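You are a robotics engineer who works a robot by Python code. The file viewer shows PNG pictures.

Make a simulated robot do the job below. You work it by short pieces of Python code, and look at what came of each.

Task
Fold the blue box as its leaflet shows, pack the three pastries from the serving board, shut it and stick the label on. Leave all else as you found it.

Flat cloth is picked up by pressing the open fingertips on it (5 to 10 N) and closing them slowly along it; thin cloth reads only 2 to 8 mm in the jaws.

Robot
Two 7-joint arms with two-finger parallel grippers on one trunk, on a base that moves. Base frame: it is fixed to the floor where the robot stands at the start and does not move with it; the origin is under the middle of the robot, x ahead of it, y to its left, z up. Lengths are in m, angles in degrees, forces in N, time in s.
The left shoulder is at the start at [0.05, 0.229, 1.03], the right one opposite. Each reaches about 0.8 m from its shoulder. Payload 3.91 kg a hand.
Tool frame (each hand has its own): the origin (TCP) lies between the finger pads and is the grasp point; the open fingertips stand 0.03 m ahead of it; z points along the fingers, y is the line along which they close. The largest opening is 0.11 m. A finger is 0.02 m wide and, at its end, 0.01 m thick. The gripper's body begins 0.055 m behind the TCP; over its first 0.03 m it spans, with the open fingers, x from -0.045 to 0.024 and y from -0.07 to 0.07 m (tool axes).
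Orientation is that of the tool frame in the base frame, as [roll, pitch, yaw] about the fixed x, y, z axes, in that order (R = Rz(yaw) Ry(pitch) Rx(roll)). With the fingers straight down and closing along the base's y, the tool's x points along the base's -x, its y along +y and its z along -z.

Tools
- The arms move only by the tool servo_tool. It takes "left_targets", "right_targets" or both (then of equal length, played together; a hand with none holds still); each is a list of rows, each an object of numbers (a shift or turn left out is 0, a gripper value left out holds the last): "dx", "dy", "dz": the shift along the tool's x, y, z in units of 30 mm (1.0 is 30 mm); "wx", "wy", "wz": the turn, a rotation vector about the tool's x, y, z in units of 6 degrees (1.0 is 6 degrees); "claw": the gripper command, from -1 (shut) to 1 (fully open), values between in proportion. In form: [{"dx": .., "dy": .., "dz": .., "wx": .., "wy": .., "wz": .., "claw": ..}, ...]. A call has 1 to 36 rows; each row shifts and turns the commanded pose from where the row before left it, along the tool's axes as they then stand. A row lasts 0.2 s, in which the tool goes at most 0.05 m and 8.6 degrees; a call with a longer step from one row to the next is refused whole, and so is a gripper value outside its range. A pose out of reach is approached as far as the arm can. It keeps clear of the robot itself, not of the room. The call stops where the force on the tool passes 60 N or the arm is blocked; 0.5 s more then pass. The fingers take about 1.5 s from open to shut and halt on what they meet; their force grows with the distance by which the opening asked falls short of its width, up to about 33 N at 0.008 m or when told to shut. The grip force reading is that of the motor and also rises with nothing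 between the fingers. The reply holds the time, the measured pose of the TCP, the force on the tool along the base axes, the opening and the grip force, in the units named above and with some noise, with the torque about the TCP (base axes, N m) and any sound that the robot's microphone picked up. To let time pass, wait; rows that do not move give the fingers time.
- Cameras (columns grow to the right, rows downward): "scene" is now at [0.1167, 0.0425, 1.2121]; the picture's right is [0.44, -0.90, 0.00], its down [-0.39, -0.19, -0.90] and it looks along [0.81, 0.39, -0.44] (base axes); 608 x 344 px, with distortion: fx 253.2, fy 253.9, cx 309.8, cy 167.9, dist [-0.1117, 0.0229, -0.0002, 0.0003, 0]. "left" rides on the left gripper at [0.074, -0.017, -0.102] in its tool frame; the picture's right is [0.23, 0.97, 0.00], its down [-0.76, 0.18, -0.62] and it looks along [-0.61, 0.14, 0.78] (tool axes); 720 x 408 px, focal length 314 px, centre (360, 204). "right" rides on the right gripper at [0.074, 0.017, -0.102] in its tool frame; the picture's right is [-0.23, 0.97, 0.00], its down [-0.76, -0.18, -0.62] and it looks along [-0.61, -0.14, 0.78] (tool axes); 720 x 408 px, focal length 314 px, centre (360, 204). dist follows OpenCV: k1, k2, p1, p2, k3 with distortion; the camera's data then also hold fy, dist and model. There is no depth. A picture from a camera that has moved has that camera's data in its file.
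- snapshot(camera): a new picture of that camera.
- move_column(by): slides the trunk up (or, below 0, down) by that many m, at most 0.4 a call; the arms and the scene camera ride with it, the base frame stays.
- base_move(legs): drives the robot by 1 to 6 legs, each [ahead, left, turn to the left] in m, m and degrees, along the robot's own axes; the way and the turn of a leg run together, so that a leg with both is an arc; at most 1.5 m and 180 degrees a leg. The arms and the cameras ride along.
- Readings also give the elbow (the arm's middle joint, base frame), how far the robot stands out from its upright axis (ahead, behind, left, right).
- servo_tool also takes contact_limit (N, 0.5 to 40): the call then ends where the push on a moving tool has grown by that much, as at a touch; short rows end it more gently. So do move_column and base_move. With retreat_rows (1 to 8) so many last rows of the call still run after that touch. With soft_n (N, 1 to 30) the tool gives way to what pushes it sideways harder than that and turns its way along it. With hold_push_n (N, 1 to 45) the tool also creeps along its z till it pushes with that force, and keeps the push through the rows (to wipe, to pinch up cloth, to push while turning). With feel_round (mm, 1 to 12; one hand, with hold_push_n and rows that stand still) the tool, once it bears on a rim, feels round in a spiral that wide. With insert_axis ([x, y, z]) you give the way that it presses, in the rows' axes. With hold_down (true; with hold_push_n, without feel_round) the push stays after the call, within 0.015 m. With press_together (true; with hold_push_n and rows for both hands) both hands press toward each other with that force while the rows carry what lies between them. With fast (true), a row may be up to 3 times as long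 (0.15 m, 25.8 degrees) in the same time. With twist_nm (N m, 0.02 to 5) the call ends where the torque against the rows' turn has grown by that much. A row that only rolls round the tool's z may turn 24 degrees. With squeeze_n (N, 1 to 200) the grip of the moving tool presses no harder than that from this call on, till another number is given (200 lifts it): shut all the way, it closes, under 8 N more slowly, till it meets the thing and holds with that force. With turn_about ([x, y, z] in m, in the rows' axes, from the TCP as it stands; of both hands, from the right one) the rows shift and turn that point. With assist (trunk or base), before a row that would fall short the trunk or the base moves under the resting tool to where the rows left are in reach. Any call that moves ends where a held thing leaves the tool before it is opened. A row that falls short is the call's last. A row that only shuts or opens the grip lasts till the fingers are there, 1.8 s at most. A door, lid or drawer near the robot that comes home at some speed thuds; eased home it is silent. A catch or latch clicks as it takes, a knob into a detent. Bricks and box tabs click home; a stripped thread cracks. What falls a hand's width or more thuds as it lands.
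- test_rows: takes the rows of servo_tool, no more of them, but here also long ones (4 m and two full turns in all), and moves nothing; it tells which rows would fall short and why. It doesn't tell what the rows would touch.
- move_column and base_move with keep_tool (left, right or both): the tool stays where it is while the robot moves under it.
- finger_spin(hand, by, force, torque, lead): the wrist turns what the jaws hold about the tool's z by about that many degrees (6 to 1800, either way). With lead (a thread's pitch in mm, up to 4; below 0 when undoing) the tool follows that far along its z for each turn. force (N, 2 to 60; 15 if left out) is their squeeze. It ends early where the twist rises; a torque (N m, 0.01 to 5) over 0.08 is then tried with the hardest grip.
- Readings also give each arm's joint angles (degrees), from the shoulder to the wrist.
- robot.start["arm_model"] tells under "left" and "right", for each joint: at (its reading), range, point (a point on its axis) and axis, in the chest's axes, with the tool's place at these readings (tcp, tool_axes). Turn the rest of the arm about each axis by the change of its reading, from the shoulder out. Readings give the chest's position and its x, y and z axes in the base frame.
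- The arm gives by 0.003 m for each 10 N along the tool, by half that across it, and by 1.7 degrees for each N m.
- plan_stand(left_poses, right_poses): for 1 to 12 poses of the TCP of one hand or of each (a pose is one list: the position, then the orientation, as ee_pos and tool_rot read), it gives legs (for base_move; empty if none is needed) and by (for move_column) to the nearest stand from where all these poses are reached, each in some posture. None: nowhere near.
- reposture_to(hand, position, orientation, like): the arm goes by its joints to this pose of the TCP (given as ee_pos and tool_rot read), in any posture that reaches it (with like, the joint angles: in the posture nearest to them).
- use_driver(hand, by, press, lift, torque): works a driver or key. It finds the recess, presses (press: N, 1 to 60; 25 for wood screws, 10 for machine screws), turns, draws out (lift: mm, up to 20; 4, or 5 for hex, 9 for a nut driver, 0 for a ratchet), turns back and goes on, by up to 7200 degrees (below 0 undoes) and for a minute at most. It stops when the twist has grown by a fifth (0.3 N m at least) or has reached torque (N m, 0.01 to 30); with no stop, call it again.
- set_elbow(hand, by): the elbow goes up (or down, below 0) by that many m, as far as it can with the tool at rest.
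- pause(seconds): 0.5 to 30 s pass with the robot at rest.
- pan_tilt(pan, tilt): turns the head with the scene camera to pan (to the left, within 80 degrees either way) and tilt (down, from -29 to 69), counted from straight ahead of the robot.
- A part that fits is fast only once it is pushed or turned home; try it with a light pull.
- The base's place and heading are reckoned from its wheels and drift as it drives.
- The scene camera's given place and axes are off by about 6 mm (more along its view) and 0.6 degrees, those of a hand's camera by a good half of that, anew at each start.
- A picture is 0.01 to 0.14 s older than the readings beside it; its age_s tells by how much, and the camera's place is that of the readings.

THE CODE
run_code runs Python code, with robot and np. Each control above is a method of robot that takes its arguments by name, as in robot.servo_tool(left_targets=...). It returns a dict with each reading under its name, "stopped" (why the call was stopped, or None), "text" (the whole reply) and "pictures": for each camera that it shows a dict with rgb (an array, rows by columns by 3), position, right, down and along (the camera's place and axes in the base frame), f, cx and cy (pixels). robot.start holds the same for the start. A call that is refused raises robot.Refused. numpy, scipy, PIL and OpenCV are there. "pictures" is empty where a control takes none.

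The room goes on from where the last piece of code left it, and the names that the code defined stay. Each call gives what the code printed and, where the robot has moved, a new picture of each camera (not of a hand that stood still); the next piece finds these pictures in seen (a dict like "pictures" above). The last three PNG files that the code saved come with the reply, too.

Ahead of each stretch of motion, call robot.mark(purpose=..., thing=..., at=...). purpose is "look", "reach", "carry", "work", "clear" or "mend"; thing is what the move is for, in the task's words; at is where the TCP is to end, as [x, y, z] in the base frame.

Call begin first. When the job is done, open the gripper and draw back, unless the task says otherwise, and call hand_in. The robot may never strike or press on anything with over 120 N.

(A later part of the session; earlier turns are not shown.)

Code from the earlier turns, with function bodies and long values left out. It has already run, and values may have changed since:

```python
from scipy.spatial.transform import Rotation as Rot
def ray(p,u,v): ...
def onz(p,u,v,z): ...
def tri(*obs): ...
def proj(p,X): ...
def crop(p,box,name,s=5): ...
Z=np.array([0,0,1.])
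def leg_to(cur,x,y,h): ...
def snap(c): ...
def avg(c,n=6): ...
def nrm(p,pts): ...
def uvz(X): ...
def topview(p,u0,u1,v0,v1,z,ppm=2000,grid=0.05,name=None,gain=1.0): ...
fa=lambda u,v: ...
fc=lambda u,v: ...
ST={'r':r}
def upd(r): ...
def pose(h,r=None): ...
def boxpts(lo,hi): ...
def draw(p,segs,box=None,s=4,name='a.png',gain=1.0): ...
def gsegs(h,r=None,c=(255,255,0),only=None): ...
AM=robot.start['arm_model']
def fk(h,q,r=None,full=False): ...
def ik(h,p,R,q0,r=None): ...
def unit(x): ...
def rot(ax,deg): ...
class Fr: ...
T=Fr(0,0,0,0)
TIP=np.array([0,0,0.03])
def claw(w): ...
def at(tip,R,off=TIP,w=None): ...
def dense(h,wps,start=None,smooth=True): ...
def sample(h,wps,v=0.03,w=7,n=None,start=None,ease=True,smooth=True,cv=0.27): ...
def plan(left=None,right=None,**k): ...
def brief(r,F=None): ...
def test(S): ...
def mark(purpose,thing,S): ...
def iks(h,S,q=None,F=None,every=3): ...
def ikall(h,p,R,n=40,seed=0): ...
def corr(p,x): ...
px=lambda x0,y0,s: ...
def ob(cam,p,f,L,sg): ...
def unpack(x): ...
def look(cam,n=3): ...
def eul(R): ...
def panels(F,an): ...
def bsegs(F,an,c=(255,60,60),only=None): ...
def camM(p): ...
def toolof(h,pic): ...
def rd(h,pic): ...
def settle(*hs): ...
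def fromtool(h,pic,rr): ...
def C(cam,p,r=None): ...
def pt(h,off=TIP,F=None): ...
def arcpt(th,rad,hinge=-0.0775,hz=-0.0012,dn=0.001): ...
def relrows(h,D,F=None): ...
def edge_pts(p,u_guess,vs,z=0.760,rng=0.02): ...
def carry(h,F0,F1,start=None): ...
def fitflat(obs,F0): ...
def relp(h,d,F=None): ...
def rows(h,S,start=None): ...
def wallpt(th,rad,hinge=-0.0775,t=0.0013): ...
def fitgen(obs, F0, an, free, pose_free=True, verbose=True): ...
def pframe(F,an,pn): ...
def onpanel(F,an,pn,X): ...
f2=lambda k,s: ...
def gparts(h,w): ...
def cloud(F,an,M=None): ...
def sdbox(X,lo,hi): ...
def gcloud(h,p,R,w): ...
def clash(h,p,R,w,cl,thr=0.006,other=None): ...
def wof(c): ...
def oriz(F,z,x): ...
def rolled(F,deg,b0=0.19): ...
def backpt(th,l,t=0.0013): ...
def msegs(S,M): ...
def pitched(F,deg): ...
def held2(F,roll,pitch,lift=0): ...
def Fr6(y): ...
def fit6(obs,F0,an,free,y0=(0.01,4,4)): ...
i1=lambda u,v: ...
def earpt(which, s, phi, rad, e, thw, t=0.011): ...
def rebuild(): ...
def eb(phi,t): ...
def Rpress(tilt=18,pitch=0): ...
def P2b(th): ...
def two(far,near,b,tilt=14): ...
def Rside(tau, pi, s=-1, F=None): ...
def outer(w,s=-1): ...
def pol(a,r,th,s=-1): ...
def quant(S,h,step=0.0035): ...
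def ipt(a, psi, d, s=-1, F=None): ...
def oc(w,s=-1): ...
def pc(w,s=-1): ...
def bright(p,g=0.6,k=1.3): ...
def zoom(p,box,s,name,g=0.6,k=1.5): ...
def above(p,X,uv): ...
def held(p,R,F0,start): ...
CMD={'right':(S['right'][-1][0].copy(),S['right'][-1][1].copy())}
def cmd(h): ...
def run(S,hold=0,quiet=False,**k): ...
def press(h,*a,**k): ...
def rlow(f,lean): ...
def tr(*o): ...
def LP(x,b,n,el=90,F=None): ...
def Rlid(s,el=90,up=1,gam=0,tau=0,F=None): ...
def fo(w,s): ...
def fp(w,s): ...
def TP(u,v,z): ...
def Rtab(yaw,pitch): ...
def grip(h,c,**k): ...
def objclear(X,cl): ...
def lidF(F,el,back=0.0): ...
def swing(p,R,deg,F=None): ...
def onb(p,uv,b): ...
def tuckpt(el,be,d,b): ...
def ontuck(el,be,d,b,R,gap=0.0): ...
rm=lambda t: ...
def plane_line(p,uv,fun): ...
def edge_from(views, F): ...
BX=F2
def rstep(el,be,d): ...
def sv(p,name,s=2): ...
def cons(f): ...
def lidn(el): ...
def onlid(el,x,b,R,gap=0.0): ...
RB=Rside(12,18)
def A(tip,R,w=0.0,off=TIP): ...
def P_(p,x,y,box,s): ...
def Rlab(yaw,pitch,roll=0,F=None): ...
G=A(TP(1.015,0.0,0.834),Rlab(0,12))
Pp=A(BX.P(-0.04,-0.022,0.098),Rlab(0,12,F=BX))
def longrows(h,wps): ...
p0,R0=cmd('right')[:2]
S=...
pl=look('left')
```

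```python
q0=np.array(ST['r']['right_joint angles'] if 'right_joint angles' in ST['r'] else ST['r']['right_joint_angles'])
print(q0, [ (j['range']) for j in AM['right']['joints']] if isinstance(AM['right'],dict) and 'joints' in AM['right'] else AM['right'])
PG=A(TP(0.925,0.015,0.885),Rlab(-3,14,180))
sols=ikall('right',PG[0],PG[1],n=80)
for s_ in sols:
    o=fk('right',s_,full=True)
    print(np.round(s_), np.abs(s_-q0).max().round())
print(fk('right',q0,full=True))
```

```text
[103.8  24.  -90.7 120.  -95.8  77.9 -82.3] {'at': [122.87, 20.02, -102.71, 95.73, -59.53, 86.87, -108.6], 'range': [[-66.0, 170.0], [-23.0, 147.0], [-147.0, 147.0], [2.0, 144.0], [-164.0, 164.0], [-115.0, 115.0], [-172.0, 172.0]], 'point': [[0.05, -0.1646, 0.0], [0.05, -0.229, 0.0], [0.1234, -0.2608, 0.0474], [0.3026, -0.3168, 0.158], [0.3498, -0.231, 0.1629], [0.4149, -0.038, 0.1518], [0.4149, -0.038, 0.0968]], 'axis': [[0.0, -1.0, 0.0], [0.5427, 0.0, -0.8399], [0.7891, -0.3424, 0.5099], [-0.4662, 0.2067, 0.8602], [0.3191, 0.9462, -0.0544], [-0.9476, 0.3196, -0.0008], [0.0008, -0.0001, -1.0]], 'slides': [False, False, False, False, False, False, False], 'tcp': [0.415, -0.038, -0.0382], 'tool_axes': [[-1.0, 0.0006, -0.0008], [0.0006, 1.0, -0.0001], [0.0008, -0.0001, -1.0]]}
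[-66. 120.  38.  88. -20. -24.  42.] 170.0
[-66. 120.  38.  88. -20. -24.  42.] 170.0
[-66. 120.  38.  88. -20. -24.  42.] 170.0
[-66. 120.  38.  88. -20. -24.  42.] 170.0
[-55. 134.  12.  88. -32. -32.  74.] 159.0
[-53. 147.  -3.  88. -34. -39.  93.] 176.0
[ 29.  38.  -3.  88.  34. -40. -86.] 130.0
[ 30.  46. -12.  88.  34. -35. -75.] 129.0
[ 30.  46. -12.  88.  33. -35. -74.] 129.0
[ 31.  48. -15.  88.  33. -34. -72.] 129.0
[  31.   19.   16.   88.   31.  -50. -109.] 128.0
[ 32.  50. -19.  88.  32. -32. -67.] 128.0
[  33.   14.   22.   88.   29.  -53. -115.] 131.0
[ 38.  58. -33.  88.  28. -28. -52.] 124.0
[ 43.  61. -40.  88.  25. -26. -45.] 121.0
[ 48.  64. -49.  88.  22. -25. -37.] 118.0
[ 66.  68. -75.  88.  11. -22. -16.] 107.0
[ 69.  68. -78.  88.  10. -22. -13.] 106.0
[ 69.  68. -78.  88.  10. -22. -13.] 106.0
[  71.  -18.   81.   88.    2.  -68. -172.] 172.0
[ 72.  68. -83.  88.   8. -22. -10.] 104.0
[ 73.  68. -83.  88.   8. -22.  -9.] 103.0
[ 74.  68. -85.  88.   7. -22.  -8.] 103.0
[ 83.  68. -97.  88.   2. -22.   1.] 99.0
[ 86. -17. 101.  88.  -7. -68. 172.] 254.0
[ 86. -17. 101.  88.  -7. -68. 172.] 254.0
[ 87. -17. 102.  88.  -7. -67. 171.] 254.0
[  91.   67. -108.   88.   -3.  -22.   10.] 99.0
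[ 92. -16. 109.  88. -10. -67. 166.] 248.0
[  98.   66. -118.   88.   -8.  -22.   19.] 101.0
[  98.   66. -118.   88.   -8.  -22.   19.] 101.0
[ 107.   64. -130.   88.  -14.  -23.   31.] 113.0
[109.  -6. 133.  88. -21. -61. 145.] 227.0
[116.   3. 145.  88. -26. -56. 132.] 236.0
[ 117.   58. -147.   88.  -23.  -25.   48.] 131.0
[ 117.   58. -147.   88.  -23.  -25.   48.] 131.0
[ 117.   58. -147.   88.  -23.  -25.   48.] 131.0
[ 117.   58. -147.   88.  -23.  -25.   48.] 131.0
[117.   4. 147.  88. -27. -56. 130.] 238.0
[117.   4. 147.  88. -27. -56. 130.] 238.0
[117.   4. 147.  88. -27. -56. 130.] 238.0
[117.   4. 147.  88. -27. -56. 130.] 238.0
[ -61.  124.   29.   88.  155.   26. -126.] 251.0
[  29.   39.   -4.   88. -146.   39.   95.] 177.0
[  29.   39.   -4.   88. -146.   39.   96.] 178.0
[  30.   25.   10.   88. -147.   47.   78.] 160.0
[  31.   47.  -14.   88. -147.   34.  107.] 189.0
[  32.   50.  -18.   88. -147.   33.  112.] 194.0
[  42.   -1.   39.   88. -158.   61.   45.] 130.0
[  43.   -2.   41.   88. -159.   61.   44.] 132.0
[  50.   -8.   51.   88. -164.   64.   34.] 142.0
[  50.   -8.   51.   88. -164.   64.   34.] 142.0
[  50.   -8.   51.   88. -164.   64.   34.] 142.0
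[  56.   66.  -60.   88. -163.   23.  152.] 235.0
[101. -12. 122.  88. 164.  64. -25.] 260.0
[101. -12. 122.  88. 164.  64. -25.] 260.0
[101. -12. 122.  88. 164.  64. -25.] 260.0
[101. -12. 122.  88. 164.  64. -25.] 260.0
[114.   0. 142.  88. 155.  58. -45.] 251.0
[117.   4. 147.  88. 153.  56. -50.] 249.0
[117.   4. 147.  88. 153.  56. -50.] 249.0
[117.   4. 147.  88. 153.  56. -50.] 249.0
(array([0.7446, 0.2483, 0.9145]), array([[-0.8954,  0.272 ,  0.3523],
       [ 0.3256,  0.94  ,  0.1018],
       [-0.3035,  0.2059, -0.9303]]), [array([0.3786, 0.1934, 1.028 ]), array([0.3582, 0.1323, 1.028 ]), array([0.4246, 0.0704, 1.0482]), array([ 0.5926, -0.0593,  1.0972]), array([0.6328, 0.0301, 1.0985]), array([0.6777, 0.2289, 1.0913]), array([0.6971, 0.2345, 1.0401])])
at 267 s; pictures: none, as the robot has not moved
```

```python
def sweep(qt):
    for t in np.linspace(0,1,9):
        q=q0+(qt-q0)*t
        p,R,pts=fk('right',q,full=True)
        g=gcloud('right',p,R,0.0)
        gi=np.array([T.inv(x) for x in g[::7]])
        print('t%.2f tip'%t,T.inv(p+R@TIP).round(3),'z',(T.M.T@R[:,2]).round(2),'x',(T.M.T@R[:,0]).round(2),'minz %.3f minv %.3f'%(g[:,2].min(),gi[:,1].min()),'elb',T.inv(pts[3]).round(2))
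print(T.inv(TP(0.9,0.1,0.8)))
for like in ([69,68,-78,88,10,-22,-13],[43,61,-40,88,25,-26,-45],[30,46,-12,88,34,-35,-75],[91,67,-108,88,-3,-22,10]):
    qt=ik('right',PG[0],PG[1],np.array(like,float))[0]
    print(np.round(qt)); sweep(qt)
```

```text
[0.9 0.1 0.8]
[ 69.  68. -78.  88.  10. -22. -13.]
t0.00 tip [0.647 0.463 0.887] z [ 0.31  0.2  -0.93] x [-0.95  0.05 -0.3 ] minz 0.882 minv 0.370 elb [0.58 0.12 1.1 ]
t0.12 tip [0.635 0.484 0.887] z [ 0.07  0.43 -0.9 ] x [-0.94  0.33  0.08] minz 0.882 minv 0.326 elb [0.58 0.09 1.07]
t0.25 tip [0.646 0.5   0.91 ] z [-0.04  0.68 -0.73] x [-0.71  0.49  0.5 ] minz 0.901 minv 0.285 elb [0.56 0.07 1.05]
t0.38 tip [0.687 0.499 0.945] z [ 0.    0.87 -0.5 ] x [-0.32  0.47  0.82] minz 0.934 minv 0.249 elb [0.55 0.04 1.03]
t0.50 tip [0.753 0.466 0.976] z [ 0.2   0.95 -0.25] x [0.11 0.24 0.97] minz 0.951 minv 0.202 elb [0.53 0.02 1.02]
t0.62 tip [0.831 0.396 0.99 ] z [ 0.48  0.87 -0.08] x [ 0.42 -0.15  0.89] minz 0.939 minv 0.142 elb [ 0.51 -0.    1.  ]
t0.75 tip [0.898 0.289 0.977] z [ 0.76  0.65 -0.03] x [ 0.51 -0.57  0.64] minz 0.921 minv 0.081 elb [ 0.48 -0.02  0.99]
t0.88 tip [0.934 0.156 0.94 ] z [ 0.94  0.32 -0.09] x [ 0.33 -0.89  0.31] minz 0.887 minv 0.006 elb [ 0.45 -0.04  0.98]
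t1.00 tip [0.925 0.015 0.885] z [ 0.97 -0.05 -0.24] x [-0.05 -1.   -0.  ] minz 0.851 minv -0.078 elb [ 0.42 -0.05  0.98]
[ 43.  61. -40.  88.  25. -26. -45.]
t0.00 tip [0.647 0.463 0.887] z [ 0.31  0.2  -0.93] x [-0.95  0.05 -0.3 ] minz 0.882 minv 0.370 elb [0.58 0.12 1.1 ]
t0.12 tip [0.62  0.504 0.901] z [ 0.02  0.51 -0.86] x [-0.96  0.24  0.12] minz 0.895 minv 0.330 elb [0.58 0.1  1.06]
t0.25 tip [0.625 0.53  0.949] z [-0.12  0.79 -0.6 ] x [-0.78  0.3   0.55] minz 0.938 minv 0.291 elb [0.57 0.07 1.03]
t0.38 tip [0.671 0.525 1.009] z [-0.06  0.96 -0.26] x [-0.44  0.21  0.87] minz 0.975 minv 0.257 elb [0.55 0.05 0.99]
t0.50 tip [0.749 0.478 1.054] z [0.18 0.98 0.05] x [-0.07 -0.04  1.  ] minz 0.997 minv 0.210 elb [0.53 0.03 0.97]
t0.62 tip [0.837 0.389 1.064] z [0.51 0.83 0.22] x [ 0.21 -0.37  0.9 ] minz 0.954 minv 0.142 elb [0.51 0.01 0.94]
t0.75 tip [0.908 0.269 1.033] z [0.81 0.55 0.21] x [ 0.31 -0.7   0.64] minz 0.922 minv 0.084 elb [ 0.48 -0.    0.93]
t0.88 tip [0.94  0.137 0.967] z [0.97 0.23 0.03] x [ 0.21 -0.93  0.31] minz 0.902 minv -0.002 elb [ 0.45 -0.02  0.92]
t1.00 tip [0.925 0.015 0.885] z [ 0.97 -0.05 -0.24] x [-0.05 -1.   -0.  ] minz 0.851 minv -0.078 elb [ 0.42 -0.03  0.92]
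[ 30.  46. -12.  88.  34. -35. -75.]
t0.00 tip [0.647 0.463 0.887] z [ 0.31  0.2  -0.93] x [-0.95  0.05 -0.3 ] minz 0.882 minv 0.370 elb [0.58 0.12 1.1 ]
t0.12 tip [0.606 0.525 0.918] z [-0.02  0.57 -0.82] x [-0.98  0.14  0.11] minz 0.912 minv 0.339 elb [0.58 0.1  1.05]
t0.25 tip [0.604 0.56  0.996] z [-0.18  0.86 -0.48] x [-0.85  0.11  0.51] minz 0.983 minv 0.309 elb [0.58 0.09 1.01]
t0.38 tip [0.653 0.548 1.085] z [-0.11  0.99 -0.03] x [-0.6  -0.04  0.8 ] minz 1.029 minv 0.279 elb [0.57 0.08 0.97]
t0.50 tip [0.742 0.483 1.146] z [0.17 0.93 0.34] x [-0.31 -0.28  0.91] minz 1.011 minv 0.220 elb [0.55 0.06 0.94]
t0.62 tip [0.842 0.373 1.153] z [0.53 0.69 0.5 ] x [-0.07 -0.55  0.83] minz 0.978 minv 0.156 elb [0.52 0.05 0.91]
t0.75 tip [0.918 0.241 1.098] z [0.83 0.38 0.4 ] x [ 0.06 -0.79  0.61] minz 0.940 minv 0.086 elb [0.49 0.04 0.88]
t0.88 tip [0.947 0.114 0.999] z [0.99 0.1  0.12] x [ 0.06 -0.95  0.31] minz 0.918 minv -0.007 elb [0.46 0.02 0.86]
t1.00 tip [0.925 0.015 0.885] z [ 0.97 -0.05 -0.24] x [-0.05 -1.   -0.  ] minz 0.851 minv -0.078 elb [0.43 0.01 0.85]
[  91.   67. -108.   88.   -3.  -22.   10.]
t0.00 tip [0.647 0.463 0.887] z [ 0.31  0.2  -0.93] x [-0.95  0.05 -0.3 ] minz 0.882 minv 0.370 elb [0.58 0.12 1.1 ]
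t0.12 tip [0.645 0.472 0.879] z [ 0.12  0.38 -0.92] x [-0.92  0.38  0.04] minz 0.874 minv 0.327 elb [0.57 0.09 1.09]
t0.25 tip [0.661 0.48  0.888] z [ 0.02  0.58 -0.81] x [-0.67  0.61  0.42] minz 0.880 minv 0.286 elb [0.56 0.07 1.08]
t0.38 tip [0.701 0.475 0.908] z [ 0.07  0.76 -0.64] x [-0.24  0.64  0.73] minz 0.899 minv 0.249 elb [0.55 0.04 1.06]
t0.50 tip [0.761 0.447 0.93 ] z [ 0.23  0.86 -0.46] x [0.21 0.41 0.89] minz 0.920 minv 0.197 elb [0.53 0.02 1.05]
t0.62 tip [0.83  0.385 0.943] z [ 0.48  0.82 -0.3 ] x [ 0.54 -0.01  0.84] minz 0.913 minv 0.144 elb [ 0.51 -0.    1.05]
t0.75 tip [0.893 0.287 0.94 ] z [ 0.74  0.64 -0.2 ] x [ 0.6  -0.49  0.63] minz 0.900 minv 0.080 elb [ 0.48 -0.02  1.04]
t0.88 tip [0.93  0.159 0.92 ] z [ 0.93  0.33 -0.19] x [ 0.37 -0.87  0.32] minz 0.876 minv 0.008 elb [ 0.46 -0.04  1.03]
t1.00 tip [0.925 0.015 0.885] z [ 0.97 -0.05 -0.24] x [-0.05 -1.   -0.  ] minz 0.851 minv -0.078 elb [ 0.43 -0.05  1.02]
at 267 s; pictures: none, as the robot has not moved
```

```python
e=Rot.from_matrix(PG[1]).as_euler('xyz',degrees=True)
qt=ik('right',PG[0],PG[1],np.array([85,68,-100,88,0,-22,3.]))[0]
print(qt.round())
robot.mark(purpose='reach',thing='label',at=[float(x) for x in PG[0]])
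r=robot.reposture_to(hand='right',position=[float(x) for x in PG[0]],orientation=[float(x) for x in e],like=[float(x) for x in qt])
upd(r); 
print(r['text'])
print(type(CMD),CMD.keys())
```

```text
[  85.   68. -100.   88.    0.  -22.    4.]
clock: 270.0
left_ee_pos: [0.8384, 0.4387, 0.8921]
left_tool_rot: [-96.0, -24.1, 174.2]
left_ft_force: [0.8, -0.1, -0.7]
left_torque: [0.01, 0.0, 0.02]
left_width: 0.0171
left_grasp_force: 0.0
left_joint angles: [10.5, 63.5, -14.7, 109.4, 144.1, -56.9, 34.8]
left_elbow: [0.6324, 0.8115, 0.8881]
right_ee_pos: [0.8606, -0.2504, 0.8921]
right_tool_rot: [-104.3, 0.0, -110.3]
right_ft_force: [-0.2, 0.8, -0.2]
right_torque: [0.04, -0.02, 0.0]
right_width: 0.0
right_grasp_force: 24.3
right_joint angles: [83.1, 68.2, -96.6, 88.0, 3.6, -21.3, -0.5]
right_elbow: [0.3948, -0.1727, 1.009]
trunk travel left (down, up): [-0.248, 0.255]
robot x, y, heading: [0.382, 0.3655, -18.5]
stands out: [0.679, 0.295, 0.576, 0.568]
chest position: [0.3842, 0.3656, 1.0248]
chest axes: [[0.9488, -0.3158, 0.0], [0.3158, 0.9488, -0.0001], [0.0, 0.0001, 1.0]]
head pan, tilt: [-8.1, 43.9]
<class 'dict'> dict_keys(['right', 'left'])
at 270 s; pictures: scene, right
```

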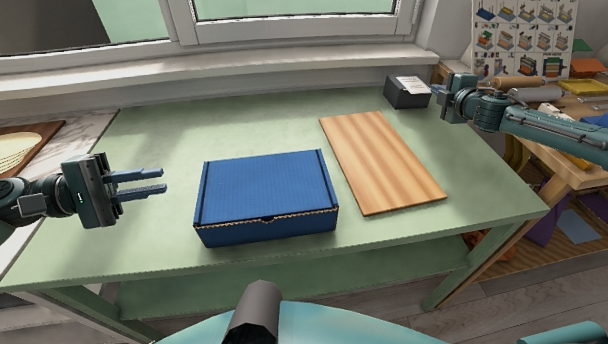

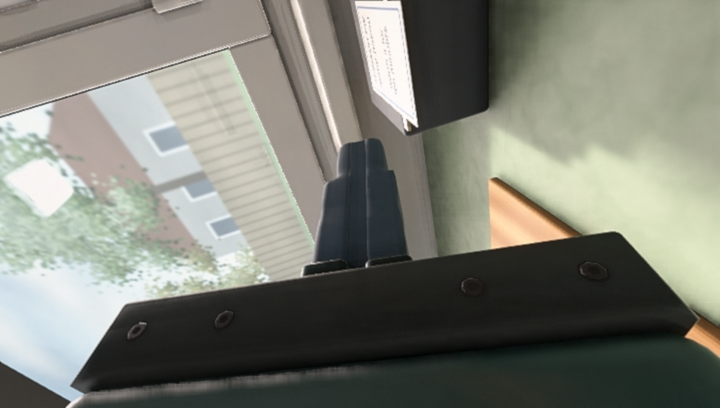

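```python
print([type(x) for x in CMD['right']], len(CMD['right']))
CMD['right']=(PG[0].copy(),PG[1].copy())
ps=look('scene',5); pr=look('right',5); pl=look('left',3)
draw(ps,[],box=(375,60,455,120),s=16,name='a.png')
draw(pr,[],box=(330,0,510,150),s=8,name='b.png')
draw(pl,[],box=(265,70,345,150),s=14,name='c.png')
print(T.inv(pr['position']), pose('right')[0]-PG[0])
```

```text
[<class 'numpy.ndarray'>, <class 'numpy.ndarray'>] 2
[ 0.7902 -0.0549  0.9017] [-0.0001 -0.0013 -0.0002]
at 270 s; pictures: a.png, b.png, c.png
```

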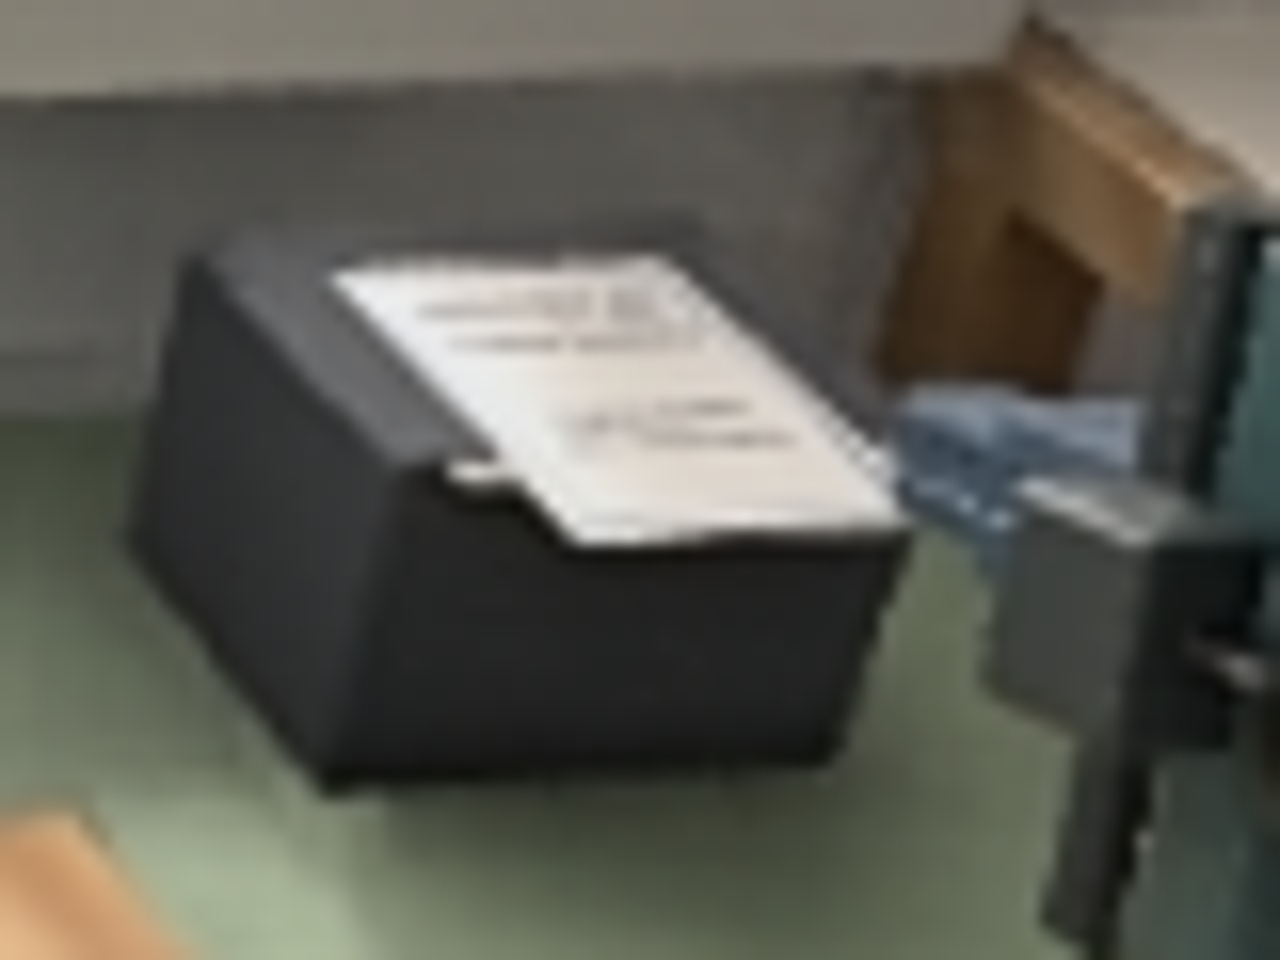

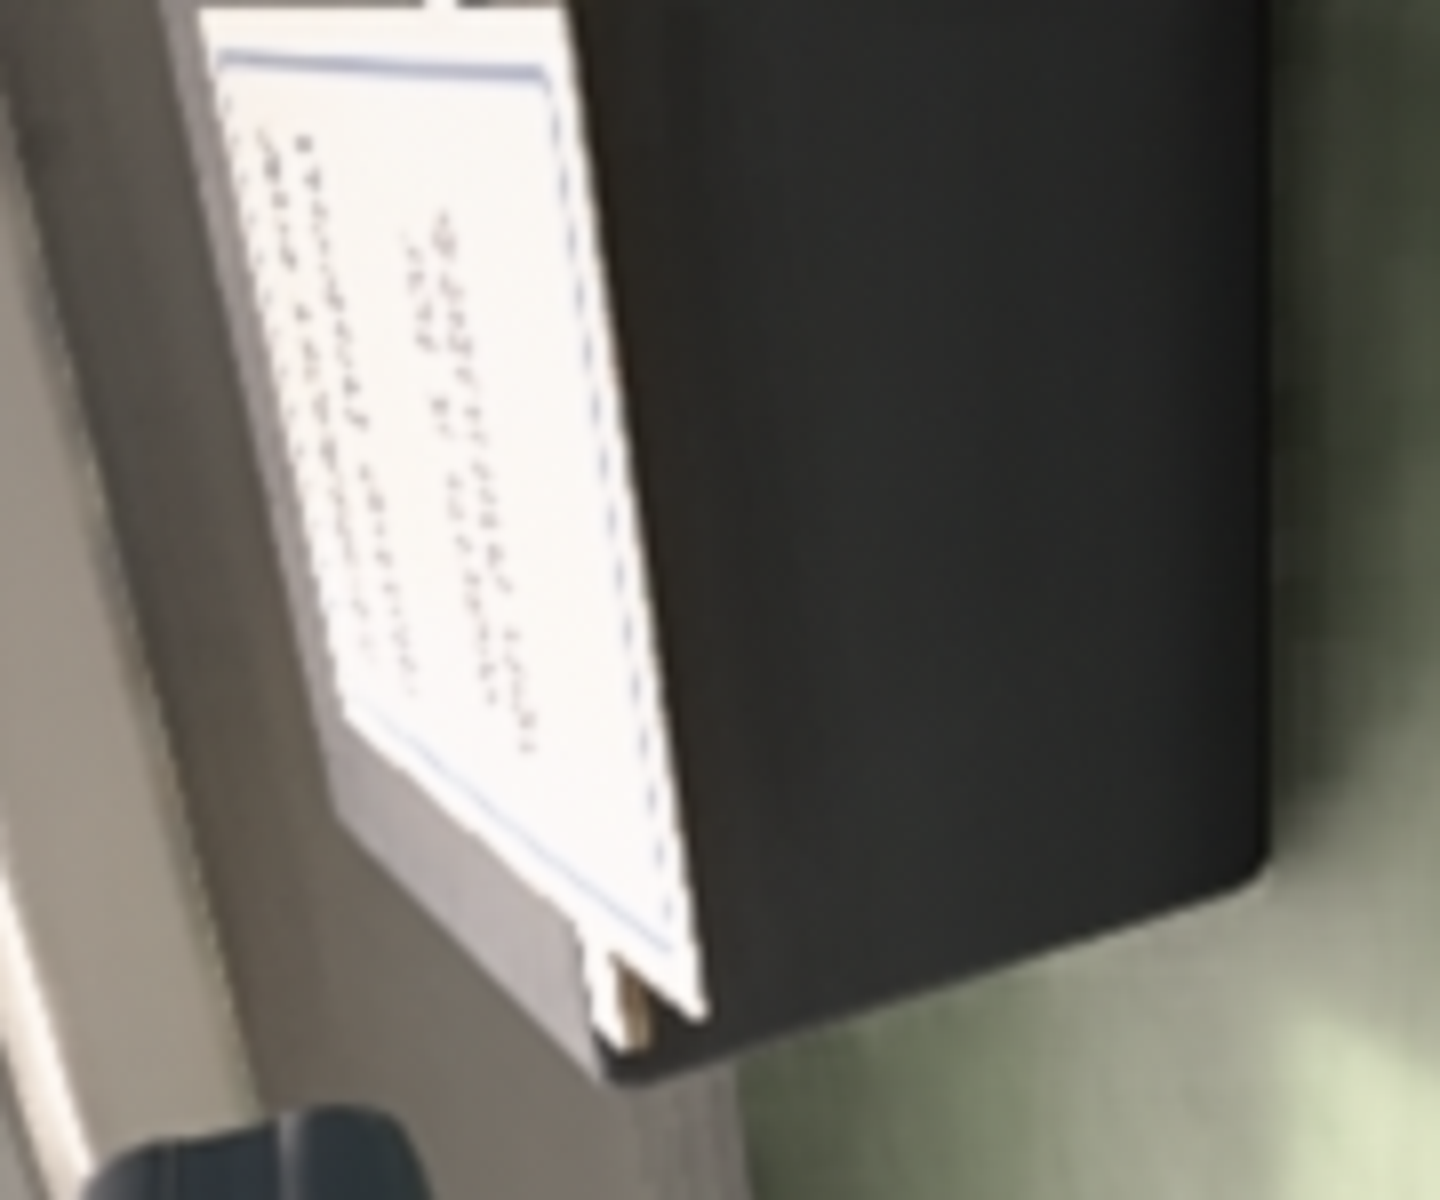

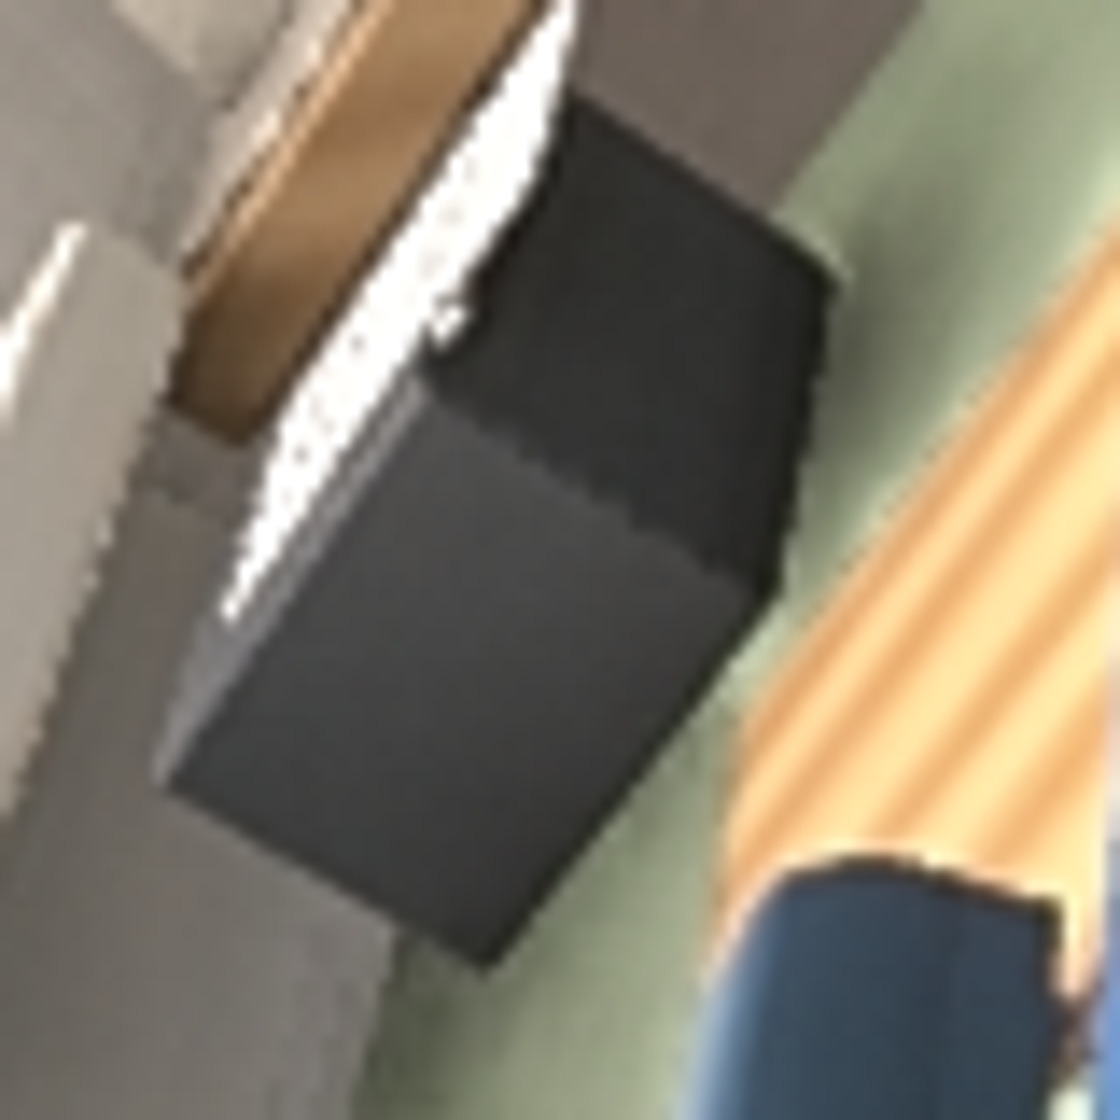

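```python
def ob(p,box,s,x,y): return (p,box[0]+x/s-0.5,box[1]+y/s-0.5)
def tri3(obs):
    A_=np.zeros((3,3));b_=np.zeros(3);R_=[]
    for p,u,v in obs:
        o,d=ray(p,u,v); d=d/np.linalg.norm(d); o=np.array(o)
        M=np.eye(3)-np.outer(d,d); R_.append((o,d,M))
    X=None
    for it in range(3):
        A_[:]=0;b_[:]=0
        for o,d,M in R_:
            w=1 if X is None else 1/np.linalg.norm(X-o)**2
            A_+=w*M;b_+=w*M@o
        X=np.linalg.solve(A_,b_)
    return X,[round(1000*np.linalg.norm(M@(X-o)),1) for o,d,M in R_]
s_=lambda x,y:ob(ps,(375,60),16,x,y); r_=lambda x,y:ob(pr,(330,0),8,x,y); l_=lambda x,y:ob(pl,(265,70),14,x,y)
pts={'farL':[s_(330,272),r_(346,714),l_(225,618)],'farR':[s_(665,255),r_(198,10)],'nearL':[s_(578,545),r_(708,1020),l_(530,185)],'nearR':[s_(912,527),r_(568,8),l_(578,-5)],
 'dispBL':[s_(325,795),r_(1270,872),l_(780,597)],'dispTL':[s_(400,465),r_(605,1085),l_(425,385)],'dispTLback':[s_(195,255),r_(335,815),l_(160,785)],'lip':[s_(460,482),r_(628,1050),l_(445,335)]}
LC={}
for k,o in pts.items():
    X,e_=tri3(o); LC[k]=X; print(k,T.inv(X).round(4),e_, T.inv(tri3(o[:2])[0]).round(4))
for zz in (0.830,0.832,0.834):
    print(zz,[ (k,T.inv(onz(pr,*pts[k][1][1:],zz))[:2].round(4)) for k in ('farL','farR','nearL','nearR')])
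print(T.inv(onz(pr,*pts['dispBL'][1][1:],0.76)))
```

```text
farL [1.1023 0.0341 0.8361] [np.float64(4.1), np.float64(0.2), np.float64(3.0)] [1.1078 0.0354 0.8351]
farR [ 1.1076 -0.0411  0.835 ] [np.float64(2.1), np.float64(0.2)] [ 1.1076 -0.0411  0.835 ]
nearL [0.9884 0.0358 0.8344] [np.float64(1.8), np.float64(0.0), np.float64(1.6)] [0.9901 0.0365 0.8339]
nearR [ 0.9924 -0.0396  0.833 ] [np.float64(3.2), np.float64(0.1), np.float64(2.3)] [ 0.9973 -0.0394  0.8313]
dispBL [1.0206 0.0545 0.7621] [np.float64(3.4), np.float64(0.1), np.float64(3.0)] [1.0236 0.0557 0.7606]
dispTL [1.023  0.055  0.8343] [np.float64(2.8), np.float64(0.1), np.float64(3.1)] [1.026  0.0563 0.8336]
dispTLback [1.1276 0.0539 0.8343] [np.float64(3.2), np.float64(0.9), np.float64(3.4)] [1.1302 0.0546 0.8341]
lip [1.0147 0.0482 0.834 ] [np.float64(2.0), np.float64(0.1), np.float64(1.1)] [1.0159 0.0487 0.8337]
0.83 [('farL', array([1.1311, 0.0421])), ('farR', array([ 1.1304, -0.04  ])), ('nearL', array([1.0014, 0.0417])), ('nearR', array([ 1.001 , -0.0391]))]
0.832 [('farL', array([1.1215, 0.0394])), ('farR', array([ 1.1209, -0.0404])), ('nearL', array([0.9955, 0.039 ])), ('nearR', array([ 0.9952, -0.0395]))]
0.834 [('farL', array([1.112 , 0.0367])), ('farR', array([ 1.1114, -0.0408])), ('nearL', array([0.9896, 0.0363])), ('nearR', array([ 0.9893, -0.04  ]))]
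[1.0241 0.056  0.76  ]
at 270 s; pictures: none, as the robot has not moved
```

```python
def RL_(yaw,pitch,F=None): return Rlab(yaw,pitch,180,F)
for pit in (8,12):
    wps=[A(TP(0.975,-0.002,0.836),RL_(0,4)),A(TP(1.006,-0.002,0.834),RL_(0,3)),A(TP(0.96,0.0,0.86),RL_(0,3)),A(TP(0.88,0.08,0.89),RL_(0,4)),
         A(TP(0.75,0.25,0.90),RL_(0,6)),A(TP(0.67,0.39,0.895),RL_(0,8)),A(BX.P(-0.044,-0.022,0.115),RL_(0,pit,F=BX)),A(BX.P(-0.044,-0.022,0.092),RL_(0,pit,F=BX)),A(BX.P(-0.075,-0.022,0.092),RL_(0,pit,F=BX)),A(BX.P(-0.09,-0.06,0.12),RL_(0,pit,F=BX))]
    print(pit,robot.test_rows(right_targets=longrows('right',wps))['text'])
```

```text
8 right hand would fall short: row 9, 10 (row 9: the arm would meet the robot's body; short by 0.02 m and 0.0 degrees; no clear posture reaches the last pose from here; it does with the base -0.1 m ahead and 0.0 to the left; it does with the tool turned by [-8.0, -29.0, 0.0] degrees about the base axes; with assist the robot looks for a place from which the rows are in reach)
12 right hand would fall short: row 9, 10 (row 9: the arm would meet the robot's body; short by 0.018 m and 0.0 degrees; no clear posture reaches the last pose from here; it does with the base -0.1 m ahead and 0.0 to the left; with assist the robot looks for a place from which the rows are in reach)
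at 270 s; pictures: scene
```

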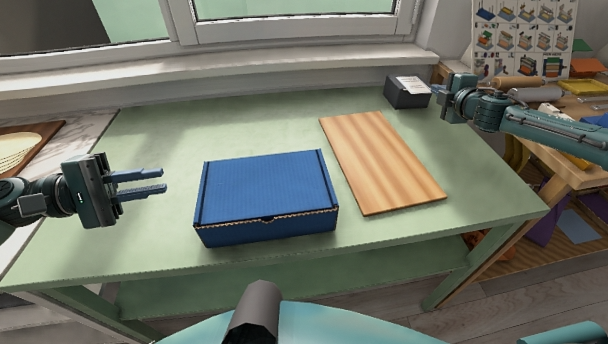

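```python
wg=0.022
wp=[A(TP(0.952,0.004,0.850),RL_(-1,7),wg),A(TP(0.978,-0.002,0.8355),RL_(0,3.5),wg),A(TP(0.992,-0.002,0.8345),RL_(0,3),wg),A(TP(1.006,-0.002,0.834),RL_(0,3),wg)]
S=plan(right=wp,v=0.016)
S['right']=[(p,R,claw(wg)) for p,R,c in S['right']]
for p,R,c in S['right']: print(T.inv(p+R@TIP).round(4), gcloud('right',p,R,wg)[:,2].min().round(3))
mark('reach','label',S)
r=run(S,hold=2)
print(T.inv(pose('right')[0]+pose('right')[1]@TIP).round(4))
pr=look('right',5); ps=look('scene',5)
draw(pr,gsegs('right'),box=(280,0,460,220),s=6,name='b.png')
draw(ps,[],box=(375,60,455,120),s=16,name='a.png')
```

```text
[0.9278 0.0124 0.8793] 0.844
[0.9351 0.0094 0.8677] 0.829
[0.945  0.0061 0.8563] 0.814
[0.9562 0.0027 0.8466] 0.8
[ 0.9699 -0.0009  0.8377] 0.789
[ 0.9853 -0.0021  0.8348] 0.784
[ 0.9998 -0.002   0.8341] 0.783
[ 1.006 -0.002  0.834] 0.783
stopped: None clock 272.1
   left_mean force [-0.11, -0.25, -0.2]
   right_mean force [-0.05, -0.08, -0.19]
   right joints allow a turn about the tool's z of [260.0, -200.0]
  left tip [-0.0152  0.162   0.1266] z [ 0.14 -0.99 -0.1 ] F [-0.3  0.1  1.3] w 0.0171 g 0.0 q [10.4, 63.4, -14.8, 109.3, 144.0, -56.9, 34.5]
  right tip [ 0.3038 -0.4812  0.0716] z [ 1.   -0.01 -0.05] F [0.5 0.3 0.6] w 0.0222 g 0.1 q [44.0, 35.7, -22.2, 51.4, -72.1, 9.3, 22.4]
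[ 1.0046 -0.0009  0.8341]
at 272 s; pictures: scene, right, b.png, a.png
```

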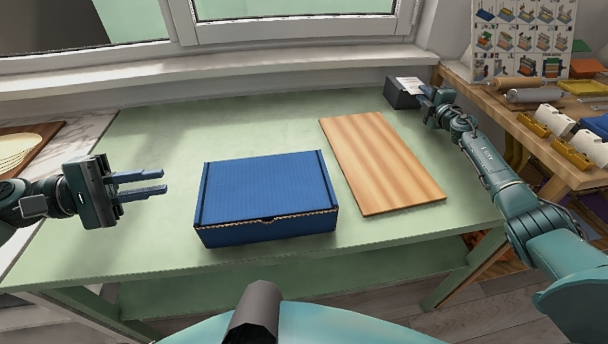

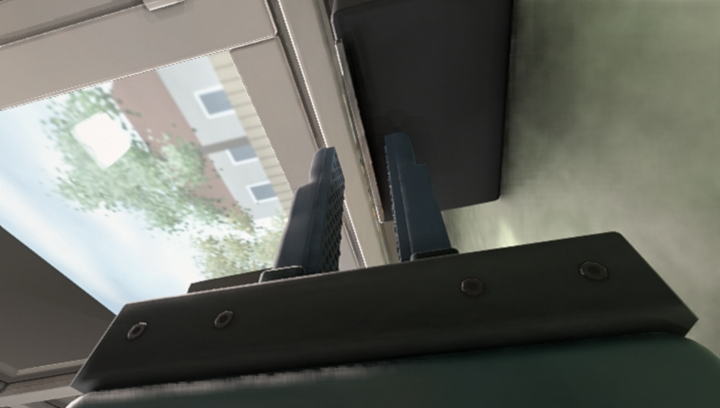

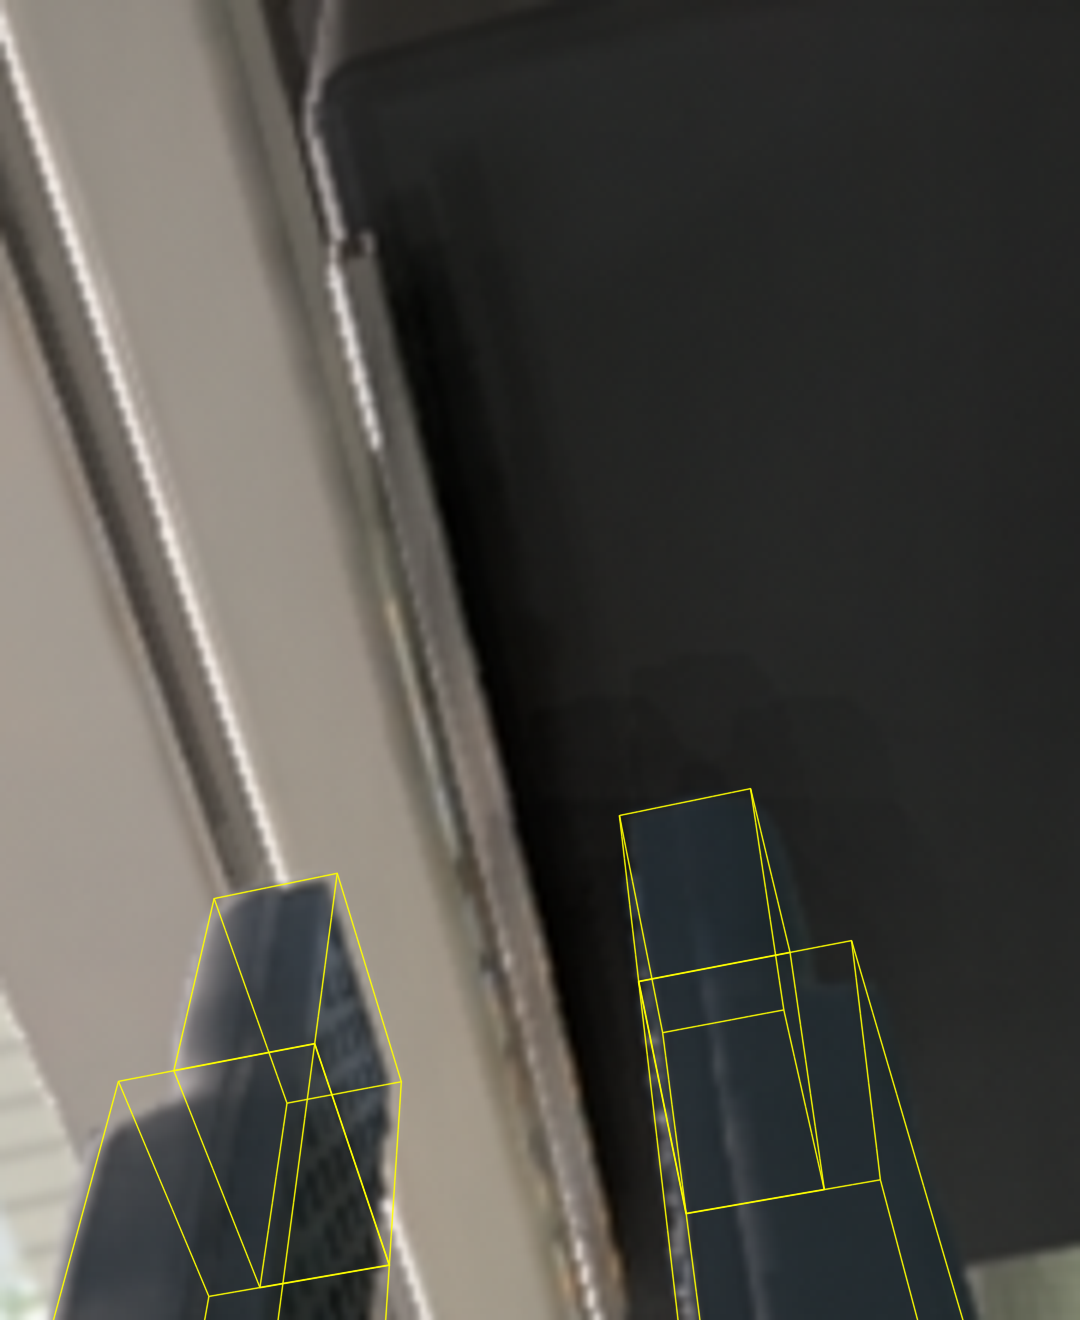

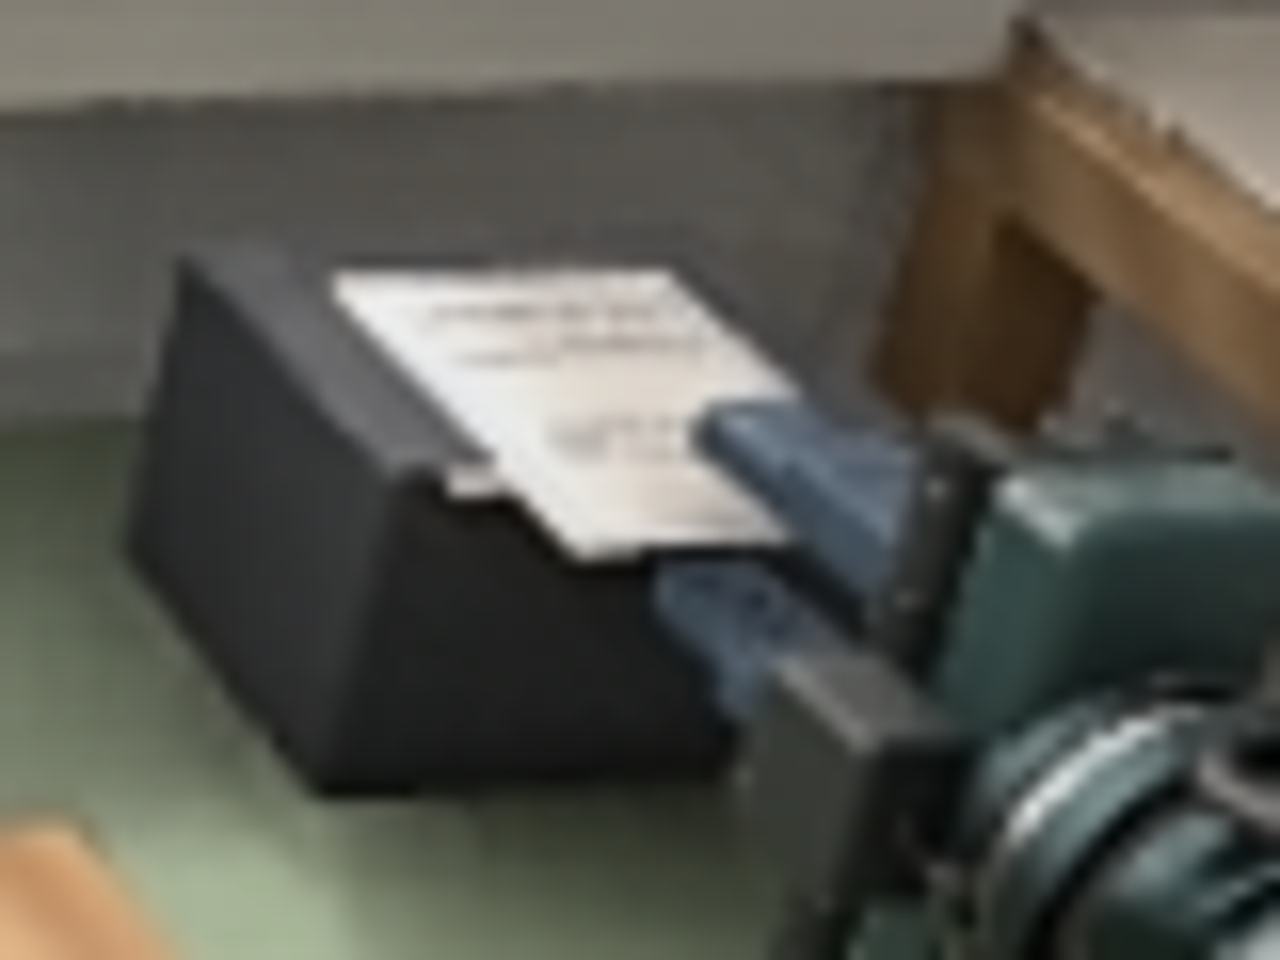

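```python
robot.mark(purpose='reach',thing='label',at=[float(x) for x in cmd('right')[0]])
r=grip('right',-1.0,squeeze_n=20)
brief(r) if isinstance(r,dict) else None
pr=look('right',5); ps=look('scene',5)
draw(pr,[],box=(280,0,460,220),s=6,name='b.png')
draw(ps,[],box=(375,60,455,120),s=16,name='a.png')
GRp,GRR=pose('right')
print(T.inv(GRp+GRR@TIP))
pit=8
wps=[A(TP(0.97,0.0,0.85),RL_(0,3)),A(TP(0.88,0.08,0.89),RL_(0,4)),
         A(TP(0.75,0.25,0.90),RL_(0,6)),A(TP(0.67,0.39,0.895),RL_(0,8)),A(BX.P(-0.044,-0.022,0.115),RL_(0,pit,F=BX)),A(BX.P(-0.044,-0.022,0.092),RL_(0,pit,F=BX))]
print(robot.test_rows(right_targets=longrows('right',wps))['text'])
print(T.inv(np.array(ST['r']['right_elbow'])))
```

```text
stopped: None clock 273.1
   left_mean force [0.13, -0.01, -0.02]
   right_mean force [0.16, -0.08, 0.6]
   right joints allow a turn about the tool's z of [260.0, -200.0]
  left tip [-0.0152  0.1623  0.1268] z [ 0.14 -0.99 -0.1 ] F [ 0.5  0.4 -0.2] w 0.0171 g 0.0 q [10.4, 63.4, -14.8, 109.3, 144.0, -57.0, 34.5]
  right tip [ 0.305  -0.4831  0.0741] z [ 1.   -0.01 -0.05] F [-0.1  0.3  3.5] w 0.0005 g 6.3 q [44.0, 35.7, -22.1, 51.5, -72.0, 9.3, 22.3]
[ 1.0058 -0.0027  0.8366]
every row is in reach
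[0.4887 0.0539 0.8574]
at 273 s; pictures: scene, right, b.png, a.png
```

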